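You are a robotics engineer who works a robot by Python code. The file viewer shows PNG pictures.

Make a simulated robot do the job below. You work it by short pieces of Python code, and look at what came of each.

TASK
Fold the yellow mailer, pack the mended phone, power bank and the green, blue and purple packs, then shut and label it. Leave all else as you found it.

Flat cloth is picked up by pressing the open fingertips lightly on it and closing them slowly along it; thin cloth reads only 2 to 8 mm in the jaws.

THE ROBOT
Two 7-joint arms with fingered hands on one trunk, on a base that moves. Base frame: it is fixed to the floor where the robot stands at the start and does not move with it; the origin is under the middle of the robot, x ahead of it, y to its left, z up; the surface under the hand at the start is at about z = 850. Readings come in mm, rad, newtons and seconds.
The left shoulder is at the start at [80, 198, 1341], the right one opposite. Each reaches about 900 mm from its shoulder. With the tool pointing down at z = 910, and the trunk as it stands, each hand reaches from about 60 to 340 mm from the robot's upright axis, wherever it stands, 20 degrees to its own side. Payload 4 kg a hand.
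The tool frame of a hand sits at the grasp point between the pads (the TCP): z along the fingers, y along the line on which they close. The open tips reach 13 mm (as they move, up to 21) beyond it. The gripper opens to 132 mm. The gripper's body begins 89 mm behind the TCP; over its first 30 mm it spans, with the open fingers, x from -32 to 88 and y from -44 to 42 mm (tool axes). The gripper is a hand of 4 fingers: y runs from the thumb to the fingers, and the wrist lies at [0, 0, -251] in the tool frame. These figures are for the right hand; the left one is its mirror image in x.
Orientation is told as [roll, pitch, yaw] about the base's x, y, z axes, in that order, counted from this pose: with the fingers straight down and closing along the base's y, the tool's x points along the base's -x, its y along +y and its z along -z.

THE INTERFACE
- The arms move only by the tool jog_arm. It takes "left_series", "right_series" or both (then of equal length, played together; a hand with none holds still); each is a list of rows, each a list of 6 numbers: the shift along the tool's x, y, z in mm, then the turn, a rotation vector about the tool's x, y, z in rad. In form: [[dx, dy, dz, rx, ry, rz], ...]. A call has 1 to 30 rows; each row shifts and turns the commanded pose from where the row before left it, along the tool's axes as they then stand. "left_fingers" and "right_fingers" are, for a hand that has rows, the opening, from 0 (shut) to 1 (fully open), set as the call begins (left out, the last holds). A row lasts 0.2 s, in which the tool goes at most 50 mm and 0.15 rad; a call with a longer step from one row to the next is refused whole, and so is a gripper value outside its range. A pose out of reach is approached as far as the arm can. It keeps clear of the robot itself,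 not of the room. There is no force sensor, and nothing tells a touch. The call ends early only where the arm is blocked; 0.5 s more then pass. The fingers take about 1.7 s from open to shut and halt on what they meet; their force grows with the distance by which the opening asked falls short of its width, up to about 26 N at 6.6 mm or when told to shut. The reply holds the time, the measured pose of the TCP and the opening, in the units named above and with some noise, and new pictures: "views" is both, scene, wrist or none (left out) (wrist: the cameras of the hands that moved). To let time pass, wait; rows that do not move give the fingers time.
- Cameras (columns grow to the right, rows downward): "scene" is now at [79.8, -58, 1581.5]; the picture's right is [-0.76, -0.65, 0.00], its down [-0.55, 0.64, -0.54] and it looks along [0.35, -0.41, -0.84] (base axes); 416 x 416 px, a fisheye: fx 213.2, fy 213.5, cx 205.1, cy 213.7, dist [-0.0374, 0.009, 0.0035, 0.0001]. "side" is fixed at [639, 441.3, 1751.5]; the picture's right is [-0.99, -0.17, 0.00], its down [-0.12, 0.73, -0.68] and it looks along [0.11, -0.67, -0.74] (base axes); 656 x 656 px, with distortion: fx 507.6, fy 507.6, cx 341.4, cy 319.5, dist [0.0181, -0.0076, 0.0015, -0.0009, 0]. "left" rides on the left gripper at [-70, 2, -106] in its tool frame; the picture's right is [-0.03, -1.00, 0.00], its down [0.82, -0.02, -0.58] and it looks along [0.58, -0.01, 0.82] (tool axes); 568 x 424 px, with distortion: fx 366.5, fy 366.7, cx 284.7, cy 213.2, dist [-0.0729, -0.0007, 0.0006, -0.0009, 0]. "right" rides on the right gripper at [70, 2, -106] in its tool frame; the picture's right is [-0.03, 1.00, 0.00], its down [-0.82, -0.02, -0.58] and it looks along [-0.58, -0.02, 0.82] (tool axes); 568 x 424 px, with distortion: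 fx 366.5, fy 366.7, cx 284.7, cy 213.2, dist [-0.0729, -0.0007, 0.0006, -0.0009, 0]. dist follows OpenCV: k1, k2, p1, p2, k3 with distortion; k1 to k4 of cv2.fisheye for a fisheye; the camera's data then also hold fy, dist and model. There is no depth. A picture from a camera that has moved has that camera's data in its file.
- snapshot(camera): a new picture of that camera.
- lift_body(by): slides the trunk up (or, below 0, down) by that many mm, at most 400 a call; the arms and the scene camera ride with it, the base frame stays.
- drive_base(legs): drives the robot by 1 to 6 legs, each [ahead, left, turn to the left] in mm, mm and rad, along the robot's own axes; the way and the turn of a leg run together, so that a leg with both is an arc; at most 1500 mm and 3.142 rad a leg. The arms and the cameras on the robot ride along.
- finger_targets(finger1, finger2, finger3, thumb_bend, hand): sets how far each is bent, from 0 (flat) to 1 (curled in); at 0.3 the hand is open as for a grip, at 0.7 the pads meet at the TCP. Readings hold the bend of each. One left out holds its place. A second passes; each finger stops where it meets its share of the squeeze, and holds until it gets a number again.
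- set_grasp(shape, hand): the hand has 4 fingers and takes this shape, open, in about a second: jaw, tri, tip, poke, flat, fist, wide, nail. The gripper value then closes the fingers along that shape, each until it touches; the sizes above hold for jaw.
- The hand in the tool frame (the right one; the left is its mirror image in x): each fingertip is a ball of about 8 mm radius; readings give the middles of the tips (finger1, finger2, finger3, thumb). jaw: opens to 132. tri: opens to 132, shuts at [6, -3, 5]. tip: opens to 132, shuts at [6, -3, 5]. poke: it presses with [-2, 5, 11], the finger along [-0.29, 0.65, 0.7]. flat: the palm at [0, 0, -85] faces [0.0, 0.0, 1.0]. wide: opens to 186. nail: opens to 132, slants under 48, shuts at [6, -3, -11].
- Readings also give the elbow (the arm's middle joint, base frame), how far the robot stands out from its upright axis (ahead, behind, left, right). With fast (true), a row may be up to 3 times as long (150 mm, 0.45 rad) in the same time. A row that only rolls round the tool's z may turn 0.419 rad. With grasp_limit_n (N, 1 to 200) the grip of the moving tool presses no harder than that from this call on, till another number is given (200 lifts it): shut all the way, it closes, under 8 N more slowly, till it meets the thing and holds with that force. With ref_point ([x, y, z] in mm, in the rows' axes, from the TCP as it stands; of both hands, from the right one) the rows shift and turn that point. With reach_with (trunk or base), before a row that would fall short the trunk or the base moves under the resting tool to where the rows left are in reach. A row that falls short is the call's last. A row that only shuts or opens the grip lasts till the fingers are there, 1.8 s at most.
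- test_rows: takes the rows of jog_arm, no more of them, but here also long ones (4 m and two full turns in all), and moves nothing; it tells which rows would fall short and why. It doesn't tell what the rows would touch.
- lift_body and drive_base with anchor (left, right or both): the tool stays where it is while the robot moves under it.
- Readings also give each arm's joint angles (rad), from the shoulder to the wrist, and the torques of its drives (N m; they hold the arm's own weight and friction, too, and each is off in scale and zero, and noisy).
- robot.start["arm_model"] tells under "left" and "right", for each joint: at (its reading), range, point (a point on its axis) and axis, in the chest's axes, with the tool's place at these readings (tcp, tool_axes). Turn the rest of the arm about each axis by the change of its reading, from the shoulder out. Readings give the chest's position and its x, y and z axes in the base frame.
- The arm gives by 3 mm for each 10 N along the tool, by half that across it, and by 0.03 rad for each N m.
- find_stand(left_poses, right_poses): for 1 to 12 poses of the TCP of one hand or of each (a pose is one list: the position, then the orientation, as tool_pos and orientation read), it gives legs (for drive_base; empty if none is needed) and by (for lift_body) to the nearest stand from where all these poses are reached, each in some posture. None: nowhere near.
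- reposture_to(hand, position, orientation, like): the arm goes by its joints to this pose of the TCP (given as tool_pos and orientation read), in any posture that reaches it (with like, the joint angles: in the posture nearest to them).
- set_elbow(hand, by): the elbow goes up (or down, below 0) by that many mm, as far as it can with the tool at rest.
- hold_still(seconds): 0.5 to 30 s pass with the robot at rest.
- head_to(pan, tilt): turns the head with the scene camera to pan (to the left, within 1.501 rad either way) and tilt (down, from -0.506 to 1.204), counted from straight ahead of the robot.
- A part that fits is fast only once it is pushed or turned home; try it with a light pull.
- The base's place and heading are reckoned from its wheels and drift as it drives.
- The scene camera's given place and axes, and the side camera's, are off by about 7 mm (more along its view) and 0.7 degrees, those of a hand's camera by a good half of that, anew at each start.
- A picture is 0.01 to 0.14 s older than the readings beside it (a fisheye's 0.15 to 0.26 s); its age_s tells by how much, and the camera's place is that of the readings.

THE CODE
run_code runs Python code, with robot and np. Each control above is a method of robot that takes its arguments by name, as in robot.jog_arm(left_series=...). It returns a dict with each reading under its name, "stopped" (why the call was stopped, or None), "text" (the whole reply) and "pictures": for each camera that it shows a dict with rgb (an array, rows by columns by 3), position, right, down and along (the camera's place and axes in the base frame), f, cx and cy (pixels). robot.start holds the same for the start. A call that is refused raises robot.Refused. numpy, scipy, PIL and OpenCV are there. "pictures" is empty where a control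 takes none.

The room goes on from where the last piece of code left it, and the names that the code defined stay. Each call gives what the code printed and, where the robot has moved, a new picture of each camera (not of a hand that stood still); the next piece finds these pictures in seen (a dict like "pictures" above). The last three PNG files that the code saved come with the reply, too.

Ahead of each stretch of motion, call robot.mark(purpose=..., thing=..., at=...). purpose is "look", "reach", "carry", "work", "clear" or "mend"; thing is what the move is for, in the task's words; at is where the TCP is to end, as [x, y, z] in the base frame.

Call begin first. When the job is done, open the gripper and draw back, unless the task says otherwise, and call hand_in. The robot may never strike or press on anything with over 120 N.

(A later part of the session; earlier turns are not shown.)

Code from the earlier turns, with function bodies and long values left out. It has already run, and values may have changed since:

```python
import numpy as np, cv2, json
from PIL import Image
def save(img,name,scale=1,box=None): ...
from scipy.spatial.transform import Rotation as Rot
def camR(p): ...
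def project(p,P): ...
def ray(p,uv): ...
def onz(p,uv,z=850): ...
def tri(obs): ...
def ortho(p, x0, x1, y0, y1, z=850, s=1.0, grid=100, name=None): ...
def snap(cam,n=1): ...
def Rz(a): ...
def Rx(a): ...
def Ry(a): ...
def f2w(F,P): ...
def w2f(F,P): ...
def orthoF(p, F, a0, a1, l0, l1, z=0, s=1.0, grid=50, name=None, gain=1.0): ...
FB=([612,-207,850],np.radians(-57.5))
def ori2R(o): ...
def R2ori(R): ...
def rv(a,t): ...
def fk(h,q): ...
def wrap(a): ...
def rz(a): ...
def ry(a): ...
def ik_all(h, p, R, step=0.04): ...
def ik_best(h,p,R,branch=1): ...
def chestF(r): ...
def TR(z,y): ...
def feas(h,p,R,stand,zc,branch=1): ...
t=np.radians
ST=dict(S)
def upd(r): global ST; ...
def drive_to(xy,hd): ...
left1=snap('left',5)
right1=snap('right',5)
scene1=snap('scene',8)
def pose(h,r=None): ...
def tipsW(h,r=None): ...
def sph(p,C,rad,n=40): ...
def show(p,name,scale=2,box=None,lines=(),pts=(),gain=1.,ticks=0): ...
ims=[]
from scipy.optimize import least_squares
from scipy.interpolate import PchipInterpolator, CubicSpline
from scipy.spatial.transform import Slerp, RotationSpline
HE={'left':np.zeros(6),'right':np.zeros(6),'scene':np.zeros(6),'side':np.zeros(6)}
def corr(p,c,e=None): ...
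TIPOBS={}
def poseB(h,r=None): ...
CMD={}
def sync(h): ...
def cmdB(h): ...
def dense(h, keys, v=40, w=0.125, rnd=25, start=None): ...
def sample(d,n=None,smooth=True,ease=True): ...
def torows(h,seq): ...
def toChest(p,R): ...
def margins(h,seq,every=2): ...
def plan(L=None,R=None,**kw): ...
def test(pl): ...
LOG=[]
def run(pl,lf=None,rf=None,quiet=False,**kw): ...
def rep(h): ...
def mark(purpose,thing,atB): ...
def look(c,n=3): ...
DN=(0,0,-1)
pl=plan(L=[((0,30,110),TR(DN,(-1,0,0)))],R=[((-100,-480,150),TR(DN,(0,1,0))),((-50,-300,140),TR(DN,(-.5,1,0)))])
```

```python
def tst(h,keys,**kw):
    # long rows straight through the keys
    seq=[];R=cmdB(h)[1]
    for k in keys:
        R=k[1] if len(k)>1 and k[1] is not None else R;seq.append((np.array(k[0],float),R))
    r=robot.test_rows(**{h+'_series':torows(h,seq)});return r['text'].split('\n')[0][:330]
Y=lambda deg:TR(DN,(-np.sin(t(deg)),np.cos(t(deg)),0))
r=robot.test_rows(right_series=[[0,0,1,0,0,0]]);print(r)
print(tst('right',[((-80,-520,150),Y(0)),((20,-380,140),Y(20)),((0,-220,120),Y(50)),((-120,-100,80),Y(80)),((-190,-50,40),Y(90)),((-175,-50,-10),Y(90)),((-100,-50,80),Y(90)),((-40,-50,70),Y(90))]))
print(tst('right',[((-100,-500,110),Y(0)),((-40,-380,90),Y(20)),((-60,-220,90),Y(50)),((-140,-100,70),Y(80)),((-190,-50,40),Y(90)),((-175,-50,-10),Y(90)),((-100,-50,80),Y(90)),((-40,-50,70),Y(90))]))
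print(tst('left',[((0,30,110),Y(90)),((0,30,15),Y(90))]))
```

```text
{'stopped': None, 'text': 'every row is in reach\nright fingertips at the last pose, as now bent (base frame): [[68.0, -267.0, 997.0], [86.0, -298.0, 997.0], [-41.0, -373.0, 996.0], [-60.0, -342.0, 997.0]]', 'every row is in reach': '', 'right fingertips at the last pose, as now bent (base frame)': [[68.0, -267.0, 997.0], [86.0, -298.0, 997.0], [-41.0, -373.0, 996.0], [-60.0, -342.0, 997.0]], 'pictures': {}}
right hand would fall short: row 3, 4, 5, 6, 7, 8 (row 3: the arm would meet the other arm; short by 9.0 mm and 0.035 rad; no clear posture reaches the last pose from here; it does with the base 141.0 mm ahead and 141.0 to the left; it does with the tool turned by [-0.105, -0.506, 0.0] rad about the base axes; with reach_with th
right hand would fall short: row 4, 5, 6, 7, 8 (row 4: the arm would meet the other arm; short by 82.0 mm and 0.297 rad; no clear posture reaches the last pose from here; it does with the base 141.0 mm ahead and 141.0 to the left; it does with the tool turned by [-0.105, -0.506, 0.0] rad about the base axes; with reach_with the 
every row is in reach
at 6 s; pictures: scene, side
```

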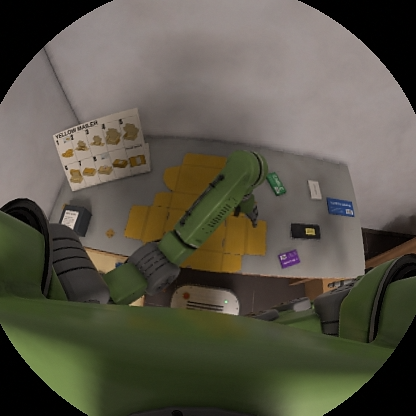

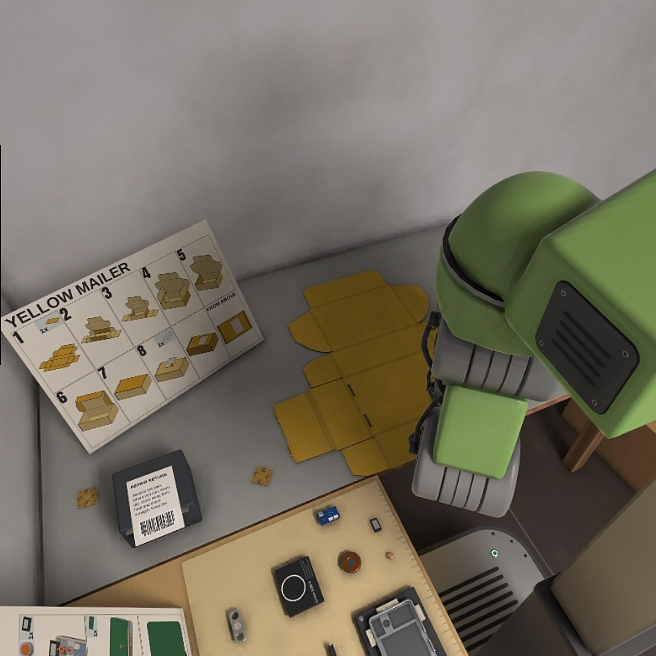

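```python
def tst2(L=None,R=None):
    a={};n=max(len(k) for k in (L,R) if k is not None)
    for h,keys in (('left',L),('right',R)):
        if keys is None: continue
        seq=[];Q=cmdB(h)[1]
        for k in keys:
            Q=k[1] if len(k)>1 and k[1] is not None else Q;seq.append((np.array(k[0],float),Q))
        seq+=[seq[-1]]*(n-len(seq));a[h+'_series']=torows(h,seq)
    r=robot.test_rows(**a);return ' | '.join(x[:300] for x in r['text'].split('\n') if 'fingertips at' not in x)
def O(yaw,fa=0,fl=0):
    # tool down with yaw (deg), then fingers leaned toward +a by fa and toward +l by fl (deg)
    z=np.array([np.tan(t(fa)),np.tan(t(fl)),-1.]);z/=np.linalg.norm(z);ax=np.cross(DN,z);s=np.linalg.norm(ax)
    return (rv(ax,np.arcsin(s)) if s>1e-9 else np.eye(3))@Y(yaw)
for ll,rl,fa in [(20,15,0),(15,10,0),(25,20,10),(10,10,10),(0,20,10)]:
    print(ll,rl,fa,tst2(L=[((0,-40,150),O(45,0,-ll/2)),((10,55,110),O(90,0,-ll)),((10,55,15),None)],
      R=[((-80,-520,150),Y(0)),((-10,-380,110),O(20,0,rl/2)),((-40,-220,90),O(50,fa,rl)),((-140,-120,70),O(80,fa,rl)),((-190,-70,30),O(90,fa,rl)),((-175,-70,-10),None),((-100,-70,80),None),((-30,-70,70),None)]))
```

```text
20 15 0 every row is in reach
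15 10 0 every row is in reach
25 20 10 every row is in reach
10 10 10 every row is in reach
0 20 10 every row is in reach
at 6 s; pictures: scene, side
```

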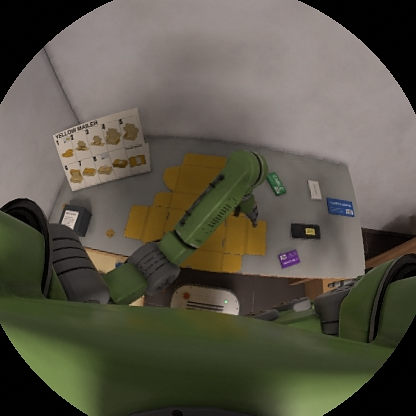

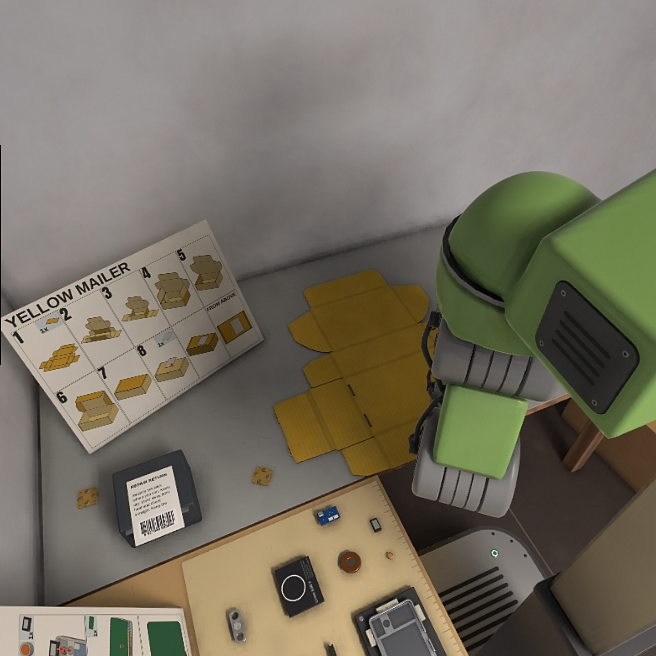

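```python
mark('reach','yellow mailer',(10,55,110))
r=upd(robot.set_grasp(shape='nail',hand='right'));print(r['right_fingertips'],r['right_bend'],r['right_gripper_width'])
pl=plan(L=[((10,55,110),O(90,0,-15))],R=[((-90,-510,145),Y(5)),((-25,-380,125),O(25,0,5)),((-40,-260,110),O(50,0,10))])
r=run(pl,lf=0.25,rf=0.33)
left2=look('left');right2=look('right');print(r['right_bend'],r['left_bend'])
```

```text
[[18.3, 73.8, 4.3], [-18.1, 73.8, 4.9], [-17.6, -74.1, 5.2], [17.6, -73.9, 4.8]] [0.3, 0.3, 0.3, 0.3] 131.8
left at [ 10.3  57.1 109.8] err [ 0.3  2.1 -0.2] rot [-0.003  0.001 -0.002] w 33.7 q [ 0.08 -0.62  1.11  1.49  2.37  2.59 -0.99] tips [[-18.3, 24.3, 5.2], [18.5, 24.2, 4.7], [17.7, -24.3, 5.5], [-18.4, -24.2, 4.7]] chest z 1385.8
right at [ -40.8 -260.1  109. ] err [-0.8 -0.1 -1. ] rot [-0.002 -0.001 -0.002] w 41.0 q [ 0.03 -0.76  1.1   1.64  2.23  2.64 -0.38] tips [[18.3, 29.8, -11.1], [-16.9, 30.5, -11.4], [-17.7, -30.1, -11.2], [17.3, -29.0, -10.9]] chest z 1385.8
[0.61, 0.61, 0.61, 0.43] [0.6, 0.6, 0.6, 0.6]
at 11 s; pictures: scene, right, left, side
```

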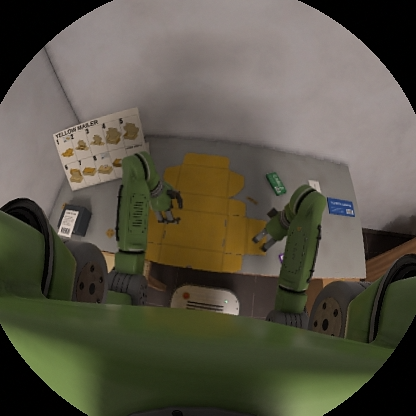

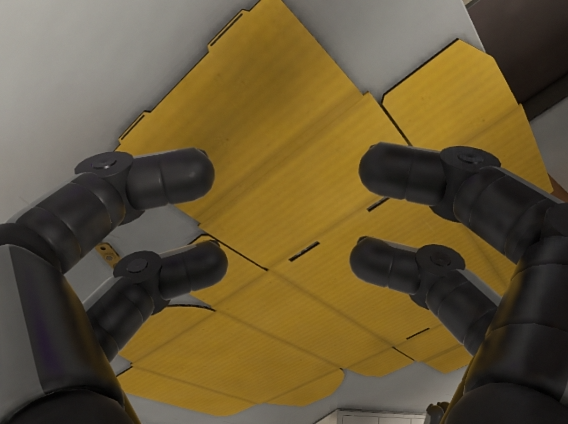

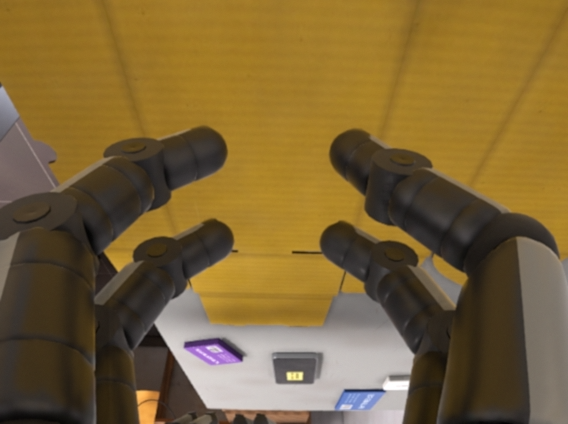

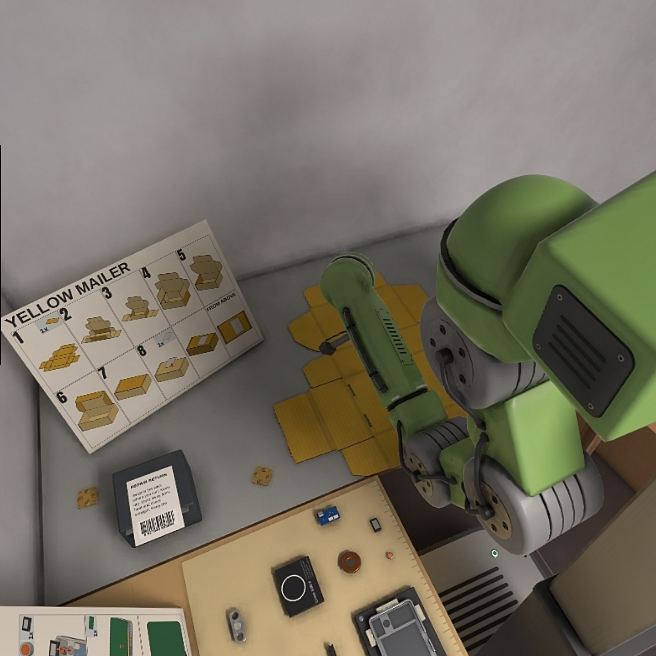

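```python
def toolplane(p,h,uv,x,r=None):
    tp,R=pose(h,r);c=R.T@(p['position']-tp);d=ray(p,uv)@R
    return c+d*((x-c[0])/d[:,0])[:,None]
show(right2,'a.png',5,(40,125,260,320),gain=2.2,ticks=20,lines=[sph(right2,C,8) for C in tipsW('right')])
show(right2,'b.png',5,(335,120,555,315),gain=2.2,ticks=20,lines=[sph(right2,C,8) for C in tipsW('right')])
print('nail DIP near',toolplane(right2,'right',[(104,162),(469,155)],28).round(1),'far',toolplane(right2,'right',[(137,264),(441,255)],-8).round(1))
print('jaw DIP near',toolplane(left2,'left',[(131,149),(400,157)],-28).round(1),'far',toolplane(left2,'left',[(157,250),(395,253)],8).round(1),'PIP',toolplane(left2,'left',[(31,214)],-29).round(1))
```

```text
nail DIP near [[ 28.  -49.  -20.4]
 [ 28.   49.5 -22.5]] far [[ -8.  -48.6 -22.3]
 [ -8.   49.9 -21.7]]
jaw DIP near [[-28.   36.2 -16.6]
 [-28.  -33.2 -18.6]] far [[  8.   36.3 -14.8]
 [  8.  -40.  -14.7]] PIP [[-29.   45.2 -47.3]]
at 11 s; pictures: a.png, b.png
```

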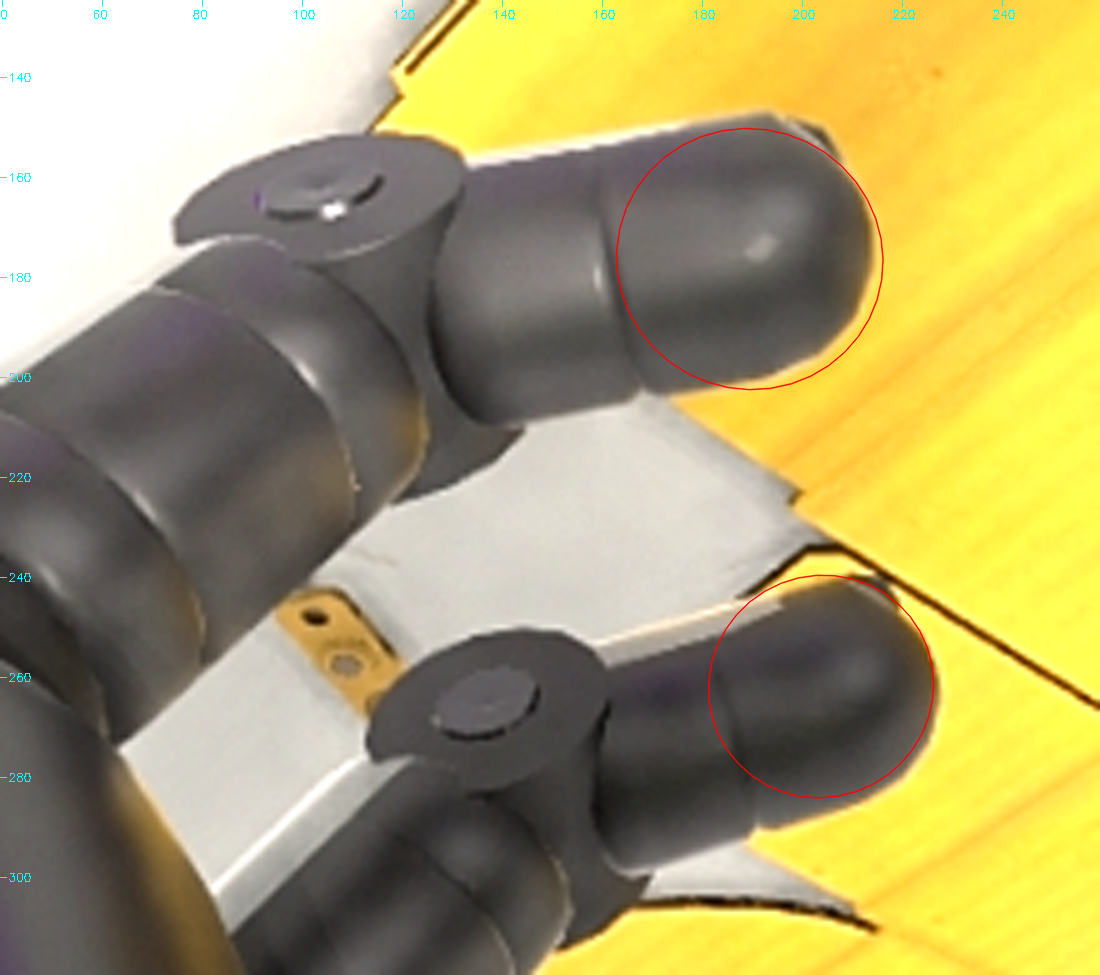

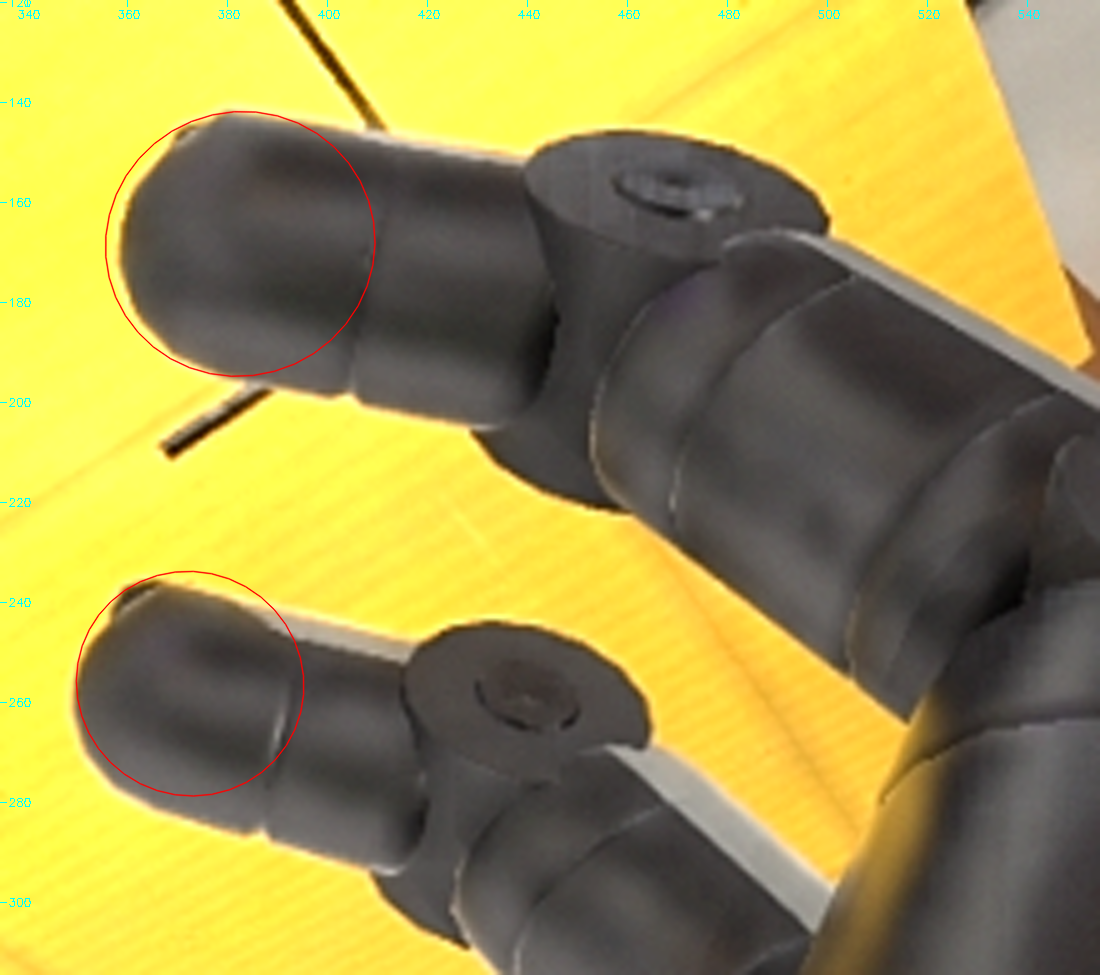

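```python
left1c=corr(left1,'left');left1c['raw']=left1
orthoF(right2,FB,-180,380,-320,300,z=3,s=2,name='a.png',gain=1.3)
orthoF(left2,FB,-180,220,-320,200,z=3,s=2,name='b.png',gain=1.3)
orthoF(left1c,FB,-180,70,-320,100,z=3,s=2,name='c.png',gain=1.1);
print(toolplane(right2,'right',[(204,151),(371,146)],18).round(1),toolplane(right2,'right',[(216,241),(360,239)],-18).round(1))
```

```text
[[ 18.  -27.4   5.5]
 [ 18.   29.8   5.6]] [[-18.  -27.5   0.8]
 [-18.   28.1  -0.3]]
at 11 s; pictures: a.png, b.png, c.png
```

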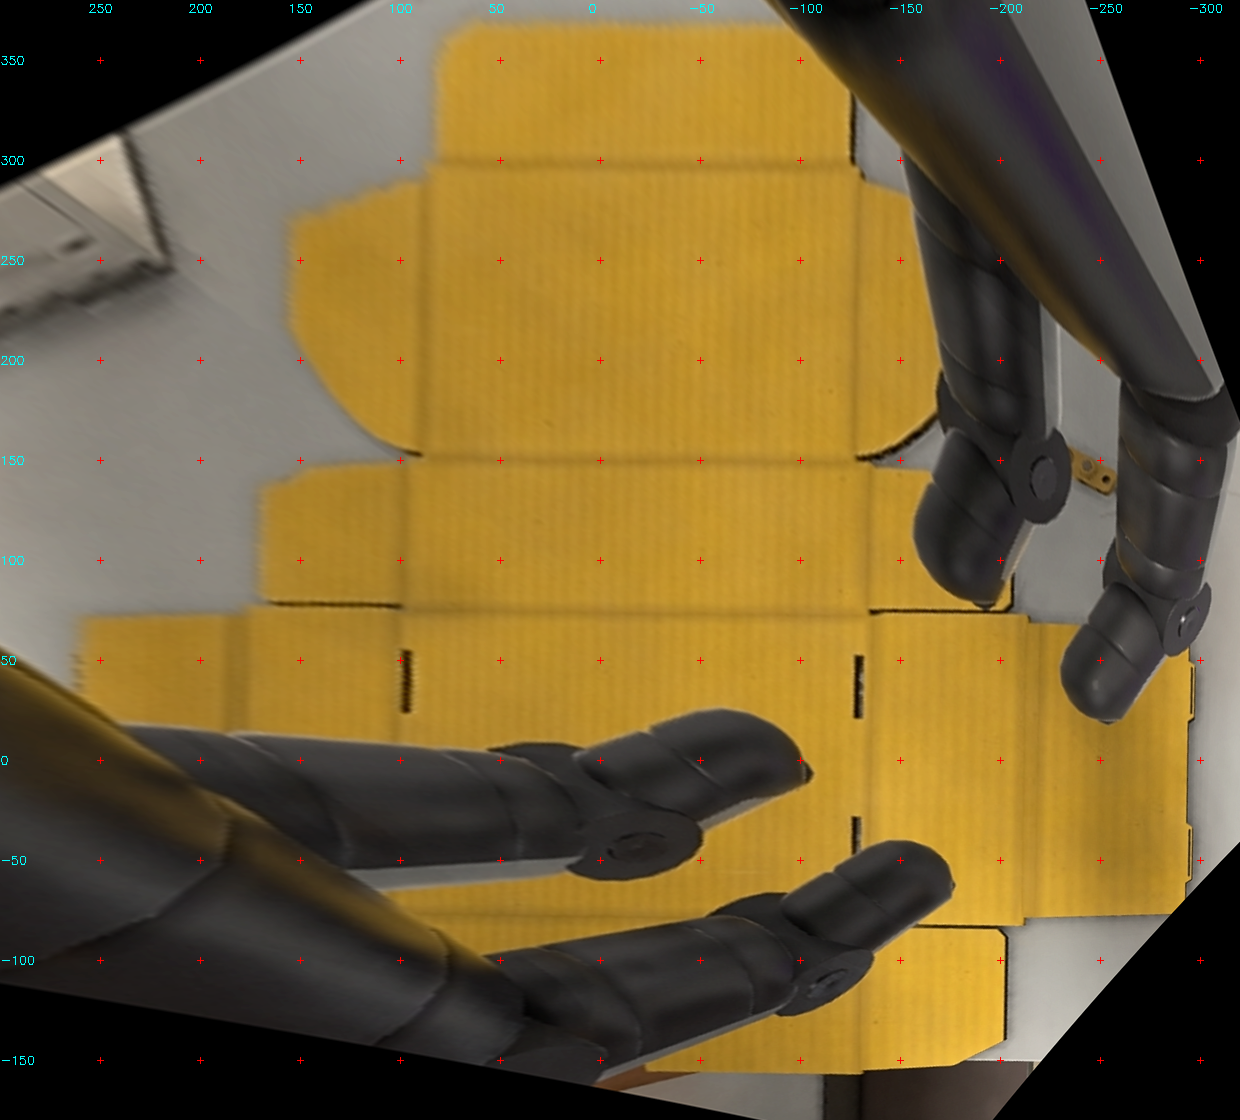

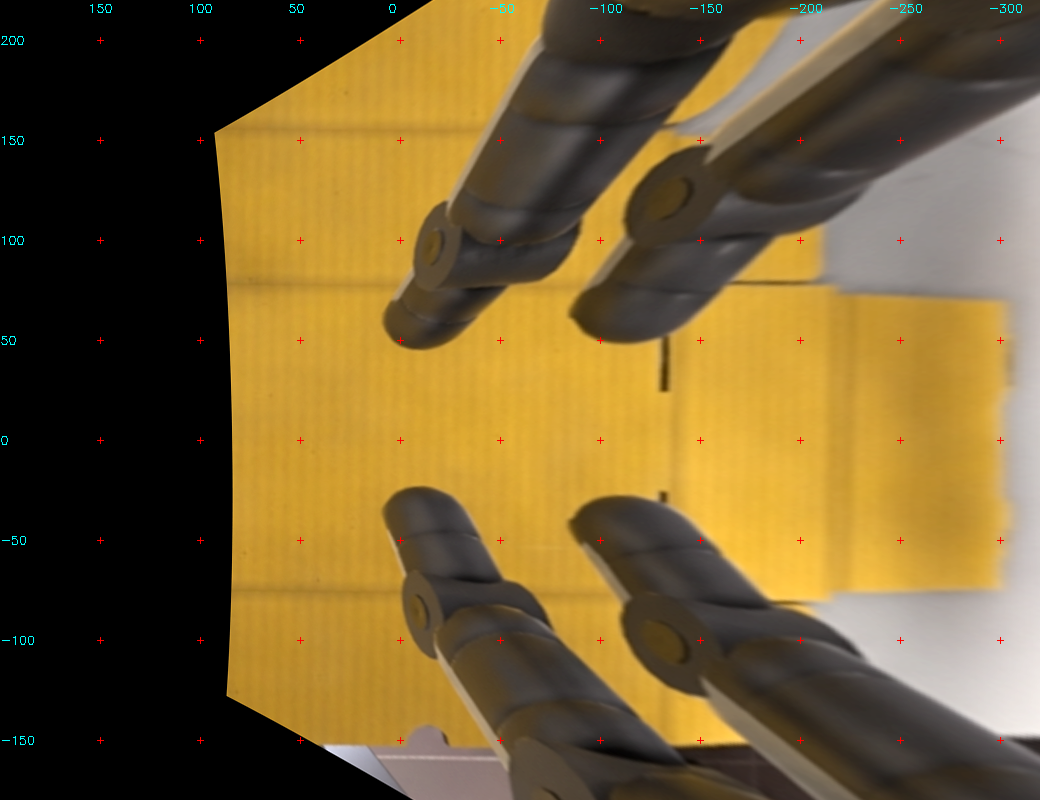

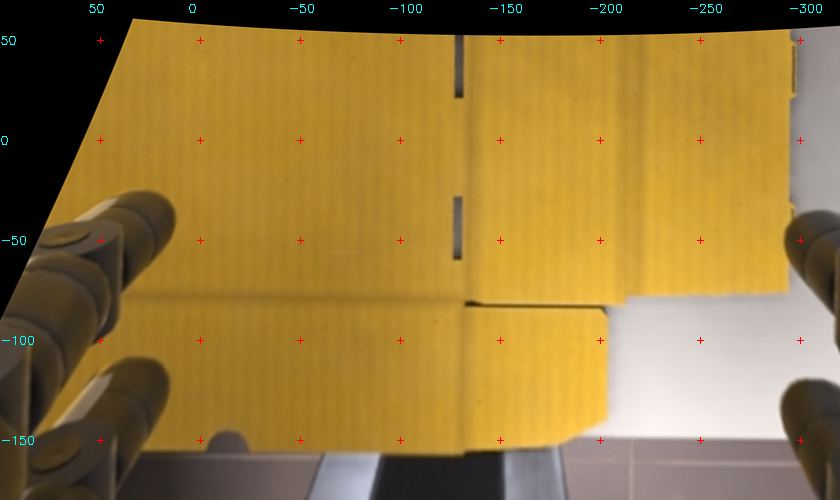

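```python
def reframe(a,l,yawdeg,z=0):
    global FB
    FB=(list(f2w(FB,[a,l,z])),FB[1]+t(yawdeg))
reframe(-2,-14.5,-0.7);print(FB)
def at(P,R,pt): return (np.array(P,float)-R@np.array(pt,float),R)
RL=O(90,0,-15);LT=(-18.3,0,5)
RF=O(90,22,8);F1=(18,30,-11)
def frontpt(th,r,l=-70,n=9.5):
    th=t(th);return np.array([-76.5-r*np.cos(th)-n*np.sin(th),l,2+r*np.sin(th)-n*np.cos(th)])
F12=(0,30,-11)
print([ (RF@np.array(x)).round(1) for x in ST['right_fingertips']])
pl=plan(L=[at((10,78,40),RL,LT),at((10,78,16),RL,LT)+(15,),at((10,78,9.5),RL,LT)+(4,)],
        R=[((-90,-160,85),O(72,12,9)),at((-165,-65,35),RF,F12),at((-172,-60,12),RF,F12)+(20,)])
test(pl)
print(tst2(L=[at((10,78,9.5),RL,LT)],R=[((-90,-160,85),O(72,12,9)),at((-172,-60,12),RF,F12),at((-160,-60,-14),RF,F12)]+[at(frontpt(th,68,-60),RF,F12) for th in (30,60,90,120,135)]))
```

```text
([np.float64(598.6962248190196), np.float64(-213.10406142940317), np.float64(850.0)], np.float64(-1.0157816246606997))
[array([-31.3, -18.8,  -3.2]), array([-33. ,  16. ,   1.3]), array([23.3, 15.3, 23.8]), array([ 23.3, -19.3,  18.6])]
left 10 0.39/j6(-0.9) 0.39/j6(-0.9) 0.39/j6(-0.9) 0.35/j5(-0.8) 0.35/j5(-0.8)
right 10 0.35/j2(-0.3) 0.40/j2(-0.1) 0.36/j4(0.3) 0.50/j2(0.6) 0.47/j4(0.6)
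every row is in reach
left fingertips at the last pose, as now bent (base frame): [[658.0, -159.0, 860.0], [629.0, -177.0, 869.0], [654.0, -218.0, 869.0], [684.0, -200.0, 860.0]]
right fingertips at the last pose, as now bent (base frame): [[441.0, -107.0, 860.0], [471.0, -88.0, 865.0], [499.0, -136.0, 887.0], [469.0, -155.0, 882.0]]
every row is in reach
at 11 s; pictures: scene, side
```

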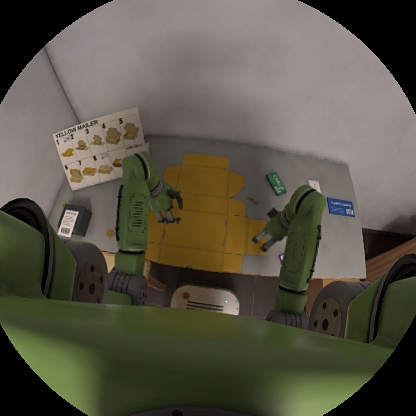

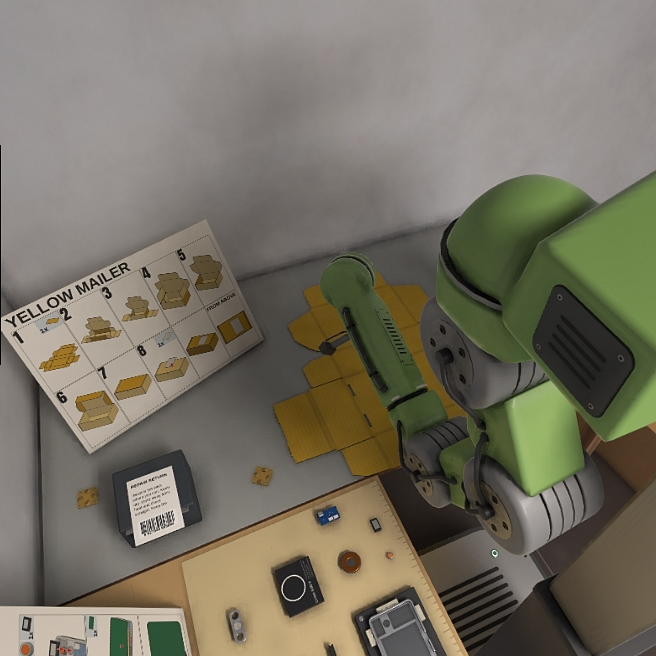

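```python
RF=O(90,30,8)
print(tst2(L=[at((10,78,9.5),RL,LT)],R=[((-90,-160,85),O(72,15,9)),at((-172,-60,12),RF,F12),at((-160,-60,-14),RF,F12)]+[at(frontpt(th,68,-60),RF,F12) for th in (30,60,90,120,135)]))
pl=plan(L=[at((10,78,40),RL,LT),at((10,78,17),RL,LT)+(12,),at((10,78,10),RL,LT)+(3,)],
        R=[((-90,-160,85),O(72,15,9)),at((-165,-65,35),RF,F12),at((-174,-60,8),RF,F12)+(20,)])
mark('reach','yellow mailer: front wall',pl['right'][-1][0])
tq0=ST['left_joint torques']
r=run(pl);print(tq0,r['left_joint torques'])
def tipsB(h): return w2f(FB,tipsW(h))
print(tipsB('left').round(1),tipsB('right').round(1))
left3=look('left');right3=look('right')
```

```text
every row is in reach
left at [10.6 62.6 23.2] err [0.6 1.  3.6] rot [-0.001  0.001  0.001] w 33.2 q [ 0.05 -0.5   0.78  1.5   2.61  2.23 -0.77] tips [[-18.3, 24.3, 5.2], [18.5, 24.2, 4.7], [17.7, -24.3, 5.5], [-18.4, -24.2, 4.7]] chest z 1385.4
right at [-143.5  -58.8   12.8] err [-1.   0.9 -0.6] rot [0.001 0.001 0.002] w 41.0 q [-1.41 -0.69  0.41  1.95  2.12  1.74  0.86] tips [[18.3, 29.8, -11.1], [-16.9, 30.5, -11.4], [-17.7, -30.1, -11.2], [17.3, -29.0, -10.9]] chest z 1385.4
[-1.48, 3.26, 11.89, 6.23, 0.41, 0.24, -0.14] [-1.29, 2.11, 8.9, 5.85, -0.08, -0.13, -0.12]
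[[-13.7  78.9  13.4]
 [-13.6  43.5  23.5]
 [ 34.9  44.1  22.5]
 [ 34.8  79.2  13.9]] [[-174.3  -77.4    5.3]
 [-176.2  -42.5    9.5]
 [-123.6  -43.5   39.5]
 [-123.2  -78.2   34.4]]
at 15 s; pictures: scene, right, left, side
```

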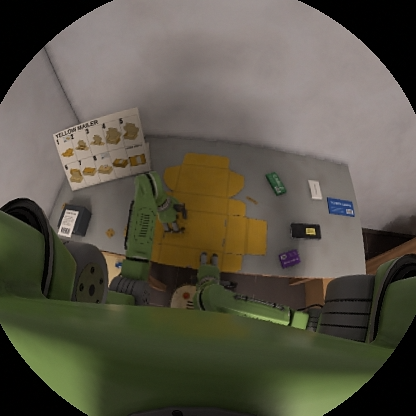

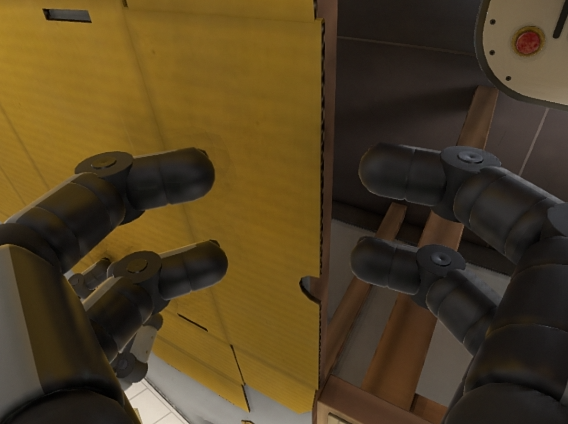

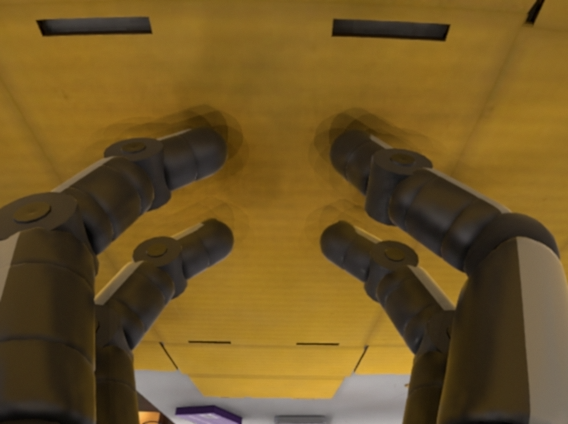

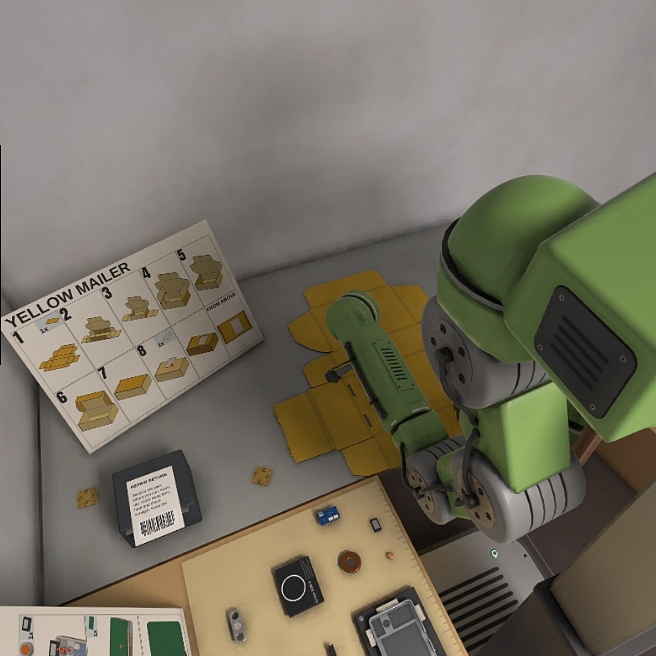

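```python
def onB(p,uv,z): return w2f(FB,onz(p,uv,FB[0][2]+z))
def projB(p,P): return project(p,f2w(FB,P))
def triB(obs):
    X,e=tri(obs);return w2f(FB,X).round(1),e
show(right3,'a.png',5,(280,0,400,200),gain=2,ticks=10)
for z in (3,5):
    print(z,'edge',onB(right3,[(321,30),(321,150),(320,260),(318,380)],z).round(1).tolist())
    print(z,'slot R',onB(right3,[(42,8),(88,10),(47,22),(93,24)],z).round(1).tolist())
    print(z,'slots L',onB(left3,[(37,20),(150,17),(43,35),(152,33),(333,19),(452,25),(332,37),(446,41)],z).round(1).tolist())
    print(z,'far slots',onB(left3,[(188,342),(230,342),(297,344),(339,344)],z).round(1).tolist())
```

```text
3 edge [[-156.5, -116.2, 3.0], [-156.6, -79.5, 3.0], [-156.4, -25.3, 3.0], [-155.8, 95.2, 3.0]]
3 slot R [[-29.9, -117.5, 3.0], [-61.3, -117.3, 3.0], [-29.3, -111.8, 3.0], [-61.3, -112.2, 3.0]]
3 slots L [[-54.2, 116.4, 3.0], [-22.6, 116.5, 3.0], [-54.3, 112.2, 3.0], [-23.0, 112.1, 3.0], [26.0, 116.6, 3.0], [58.6, 116.6, 3.0], [26.3, 111.7, 3.0], [58.4, 112.1, 3.0]]
3 far slots [[-54.8, -118.0, 3.0], [-22.7, -116.2, 3.0], [27.8, -118.6, 3.0], [59.8, -118.2, 3.0]]
5 edge [[-157.5, -116.8, 5.0], [-157.5, -80.9, 5.0], [-157.3, -27.9, 5.0], [-156.7, 89.9, 5.0]]
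5 slot R [[-33.6, -118.1, 5.0], [-64.3, -117.9, 5.0], [-33.1, -112.5, 5.0], [-64.4, -112.9, 5.0]]
5 slots L [[-52.9, 117.2, 5.0], [-21.9, 117.3, 5.0], [-53.0, 113.0, 5.0], [-22.3, 113.0, 5.0], [25.8, 117.4, 5.0], [57.6, 117.4, 5.0], [26.0, 112.6, 5.0], [57.5, 113.0, 5.0]]
5 far slots [[-53.4, -112.5, 5.0], [-22.0, -110.8, 5.0], [27.5, -113.1, 5.0], [58.8, -112.7, 5.0]]
at 15 s; pictures: a.png
```

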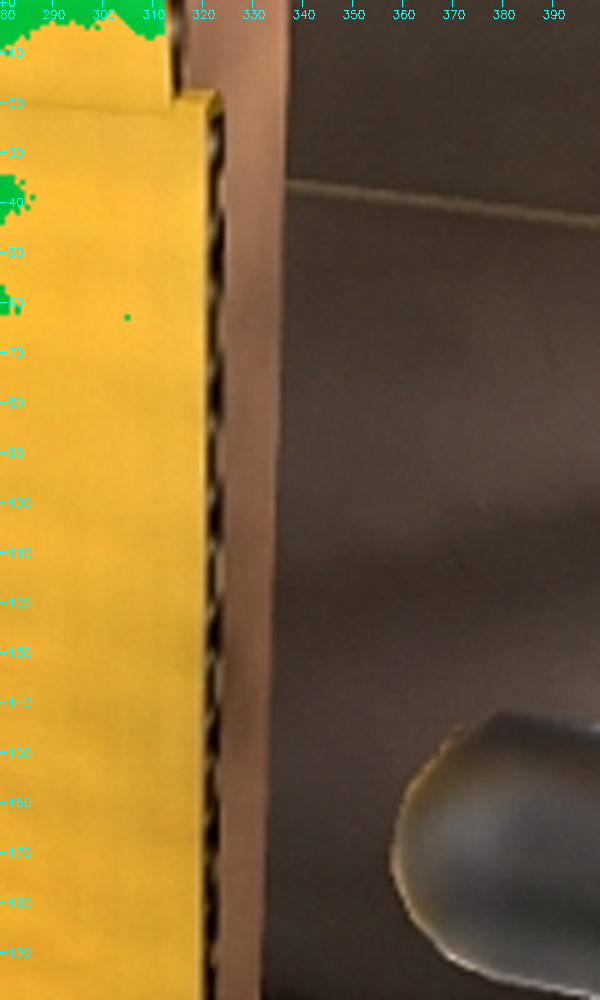

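```python
from scipy.ndimage import map_coordinates, gaussian_filter
GP=dict(s0=112.5,s1=117.,sa0=24.5,sa1=56.,fe=154.,eo=189.,wi0=74.5,wi1=72.,we=280.,do=176.,ts=104.,te=371.)
def edges(g):
    E=[]
    for s in (1,-1):
        for u in (1,-1):
            E+=[((u*(g['sa0']+4),s*g['s0']),(u*(g['sa1']-4),s*g['s0']),(0,s),1.6),((u*(g['sa0']+4),s*g['s1']),(u*(g['sa1']-4),s*g['s1']),(0,-s),1.6),
                ((u*g['sa0'],s*114.3),(u*g['sa0'],s*115.2),(u,0),6),((u*g['sa1'],s*114.3),(u*g['sa1'],s*115.2),(-u,0),6),
                ((u*g['wi0'],s*212),(u*g['wi1'],s*274),(u,0),7),((u*90,s*g['eo']),(u*133,s*g['eo']),(0,s),7)]
        E+=[((-g['fe'],s*18),(-g['fe'],s*110),(-1,0),7),((-19,s*g['we']),(19,s*g['we']),(0,s),7),((222,s*g['do']),(265,s*g['do']),(0,s),10),((308,s*g['ts']),(352,s*g['ts']),(0,s),10),((g['te'],s*5),(g['te'],s*85),(1,0),12)]
    return E
def yel(img):
    f=img.astype(float);return (f[...,0]+f[...,1])/2-f[...,2]
def findedges(p,x,g):
    Yl=yel(p['rgb']);out=[]
    for i,(A,B,n,w) in enumerate(edges(g)):
        if w<2: continue
        A=np.array(A,float);B=np.array(B,float);n=np.array(n,float)
        for f in np.linspace(0,1,max(2,int(np.linalg.norm(B-A)/9))):
            ss=np.linspace(-w,w,57);Q=(A+(B-A)*f)+np.outer(ss,n)
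            uv=projB(p,np.c_[Q@rz(x[3])[:2,:2].T+x[:2],np.full(len(Q),x[2])])
            if not np.isfinite(uv).all() or uv.min()<2 or uv[:,0].max()>565 or uv[:,1].max()>421: continue
            y=map_coordinates(Yl,[uv[:,1],uv[:,0]],order=1)
            hi=np.median(y[:6])
            if hi<45 or y.min()>0.35*hi: continue
            k=np.argmax(y<0.55*hi)
            if k<4 or k>52: continue
            fr=(y[k-1]-0.55*hi)/(y[k-1]-y[k]);out.append((i,f,uv[k-1]+(uv[k]-uv[k-1])*fr))
    return out
PICS=[('left',left1),('left',left2['raw']),('left',left3['raw']),('right',right2['raw']),('right',right3['raw'])]
x=np.array([0,0,4,0.]);keys=list(GP);g0=np.array([GP[k] for k in keys])
def BA(PICS,x,g,he,iters=2):
    for it in range(iters):
        OBS=[findedges(corr(p,h,he[h]),x,g) for h,p in PICS]
        def res(v,det=False):
            x=v[:4];g=dict(zip(keys,v[4:16]));e={'left':v[16:22],'right':v[22:28]};E=edges(g);o=[]
            for j,((h,p),ob) in enumerate(zip(PICS,OBS)):
                dv=v[28+6*j:34+6*j];pc=corr(p,h,e[h]+dv)
                I=[b[0] for b in ob];A=np.array([E[i][0] for i in I],float);B=np.array([E[i][1] for i in I],float);F=np.array([b[1] for b in ob])[:,None];U=np.array([b[2] for b in ob])
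                d=(B-A)/np.linalg.norm(B-A,axis=1,keepdims=True);Q=A+(B-A)*F
                pr=lambda Q:projB(pc,np.c_[Q@rz(x[3])[:2,:2].T+x[:2],np.full(len(Q),x[2])])
                u0=pr(Q);u1=pr(Q+d);tt=(u1-u0)/np.linalg.norm(u1-u0,axis=1,keepdims=True)
                rr=(U-u0)[:,0]*tt[:,1]-(U-u0)[:,1]*tt[:,0];o+=[rr/0.7,dv[:3]/0.4,dv[3:]/0.0012]
                if det: print(h,len(rr),np.median(np.abs(rr)).round(2),dv.round(4))
            for h in e:
                p,T,uv=TIPOBS[h];o+=[(project(corr(p,h,e[h]),T)-uv).ravel()/2.5,e[h][:3]/3,e[h][3:]/0.006]
            o+=[(v[4:16]-g0)/4,[(x[2]-4.5)/1.5]]
            return np.concatenate(o)
        v0=np.r_[x,[g[k] for k in keys],he['left'],he['right'],np.zeros(6*len(PICS))]
        sc=np.r_[1,1,1,.003,np.ones(12),np.tile([1,1,1,.003,.003,.003],2+len(PICS))]
        s=least_squares(res,v0,x_scale=sc,loss='cauchy',f_scale=2.);v=s.x
        x=v[:4];g=dict(zip(keys,v[4:16]));he={'left':v[16:22],'right':v[22:28]}
    res(v,True);return x,g,he
x1,g1,he1=BA(PICS,x,GP,HE)
print(x1.round(3),{k:round(v,1) for k,v in g1.items()},{k:v.round(4) for k,v in he1.items()})
```

```text
left 33 0.16 [ 6.300e-02  2.127e-01 -6.310e-02  7.000e-04 -2.000e-04 -4.000e-04]
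left 24 0.16 [-0.0092 -0.1699  0.0586 -0.0009  0.0004  0.    ]
left 31 0.12 [-3.568e-01 -7.580e-02 -4.160e-02 -1.000e-04  5.000e-04  4.000e-04]
right 66 0.09 [-0.1582  0.1714 -0.0022  0.0008  0.0003  0.0003]
right 38 0.1 [-2.7677e+00 -1.0040e-01  5.3100e-02 -6.0000e-04  2.0000e-04 -2.0000e-04]
[ 9.430e-01  7.000e-01  3.129e+00 -1.000e-03] {'s0': np.float64(112.5), 's1': np.float64(117.0), 'sa0': np.float64(24.7), 'sa1': np.float64(56.4), 'fe': np.float64(153.3), 'eo': np.float64(189.7), 'wi0': np.float64(73.2), 'wi1': np.float64(70.8), 'we': np.float64(279.4), 'do': np.float64(176.4), 'ts': np.float64(104.4), 'te': np.float64(373.2)} {'left': array([ 3.4947, -1.4062,  3.1443, -0.008 ,  0.0065, -0.0045]), 'right': array([-4.714e-01, -7.070e-02, -1.650e+00,  1.600e-03, -1.600e-03,
       -2.100e-03])}
at 15 s; pictures: none, as the robot has not moved
```

```python
HE.update(he1);GP=g1;reframe(0.5,0.7,-0.05)
def frontpt(th,r,l=-60,n=9.5,ha=-79):
    th=t(th);return np.array([ha-r*np.cos(th)-n*np.sin(th),l,2+r*np.sin(th)-n*np.cos(th)])
ks=[((-171,-60,-11),12),((-158.5,-60,-11),8),((-158,-60,0),8),(frontpt(15,76),12),(frontpt(30,70),18),(frontpt(50,66),22),(frontpt(70,64),22),(frontpt(90,64),22),(frontpt(110,64),18)]
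pl=plan(R=[at(p,RF,F12)+(v,) for p,v in ks])
mark('work','yellow mailer: front wall',pl['right'][-1][0])
r=run(pl);right4=look('right');sc4=look('scene');sd4=look('side');print(tipsB('right').round(1))
show(right4,'a.png',1.5,gain=1.5)
r=run(plan(R=[at(frontpt(85,66),RF,F12)+(15,),at(frontpt(65,68),RF,F12)+(15,)]))
right5=look('right');left5=look('left');sd5=look('side')
show(sd5,'b.png',5,(260,330,460,490),gain=1.5)
```

```text
right at [-35.  -59.7  71.6] err [-0.4 -0.   0.8] rot [0.002 0.002 0.004] w 42.7 q [-0.93 -0.6   0.55  1.94  2.28  1.75  0.33] tips [[17.7, 28.8, -10.1], [-17.6, 29.5, -11.1], [-17.7, -30.1, -11.2], [17.3, -29.0, -10.9]] chest z 1385.4
[[-64.4 -77.6  63.9]
 [-66.7 -42.7  68.7]
 [-15.  -44.4  98.3]
 [-14.6 -79.1  93.2]]
right at [-86.8 -60.2  65.1] err [-2.  -0.5  0.1] rot [ 0.002 -0.001  0.001] w 42.6 q [-1.13 -0.68  0.52  2.    2.17  1.79  0.51] tips [[17.6, 29.2, -11.8], [-18.0, 30.6, -9.4], [-17.7, -30.1, -11.2], [17.3, -29.0, -10.9]] chest z 1385.9
at 19 s; pictures: scene, right, side, a.png, b.png
```

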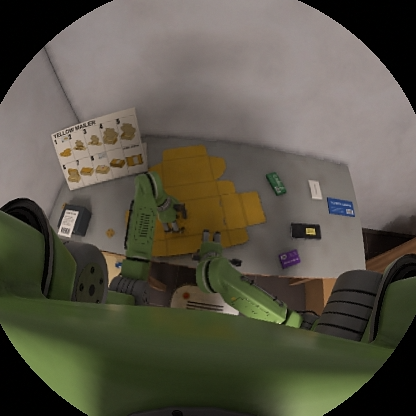

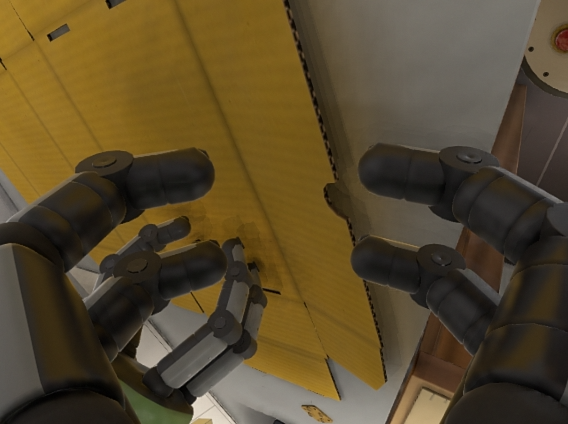

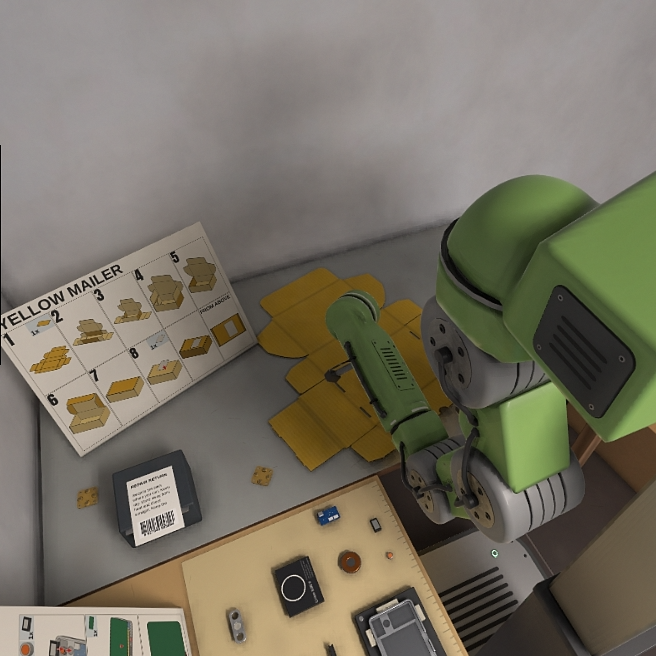

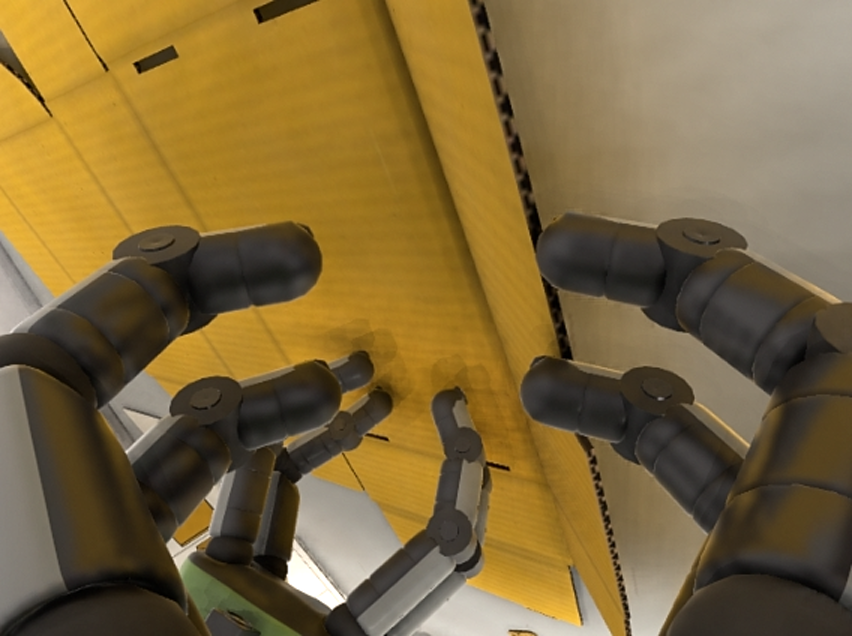

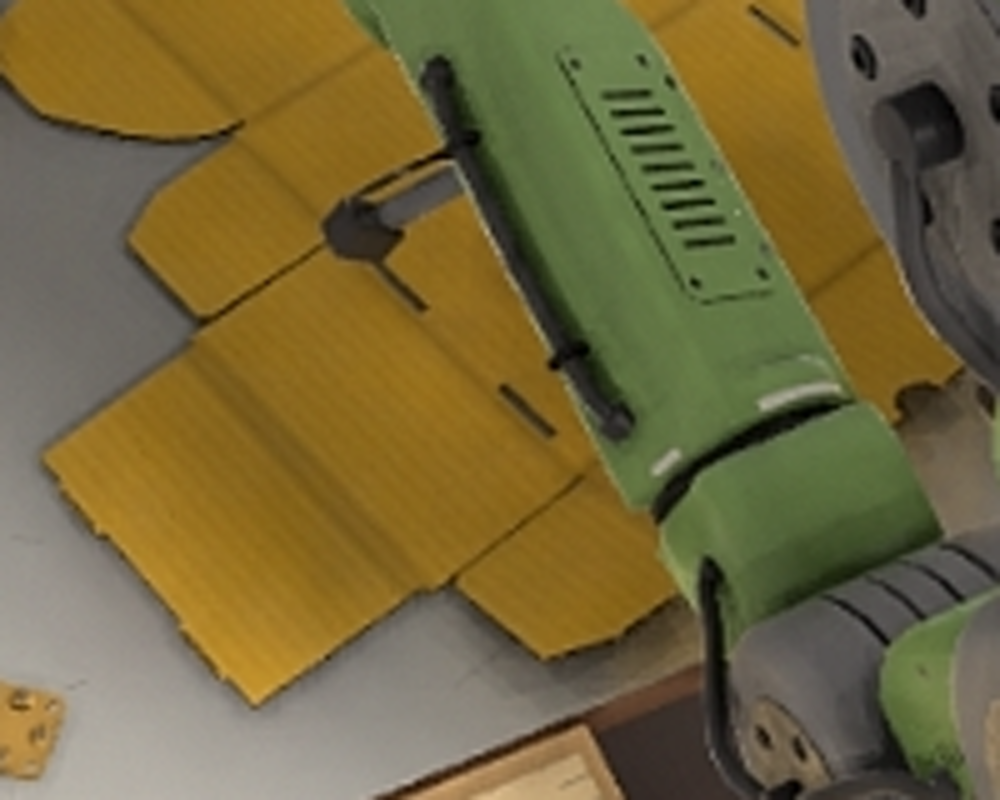

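```python
rep('left');print(ST['left_joint torques'])
orthoF(sd5,FB,-180,420,-250,400,z=3,s=1.6,name='a.png',gain=1.4)
sc5=look('scene',8)
orthoF(sc5,FB,-180,420,-350,400,z=3,s=1.4,name='b.png',gain=1.5)
show(left5,'c.png',1.5,gain=1.3)
```

```text
left at [11.1 62.8 22. ] err [1.6 1.9 2.4] rot [-0.    -0.    -0.001] w 35.2 q [ 0.05 -0.5   0.78  1.5   2.61  2.23 -0.78] tips [[-18.5, 25.6, 5.5], [18.5, 24.2, 4.7], [17.7, -24.3, 5.5], [-18.8, -25.1, 4.8]] chest z 1385.9
[-1.36, 1.56, 8.45, 4.95, 0.18, 0.21, -0.15]
at 19 s; pictures: a.png, b.png, c.png
```

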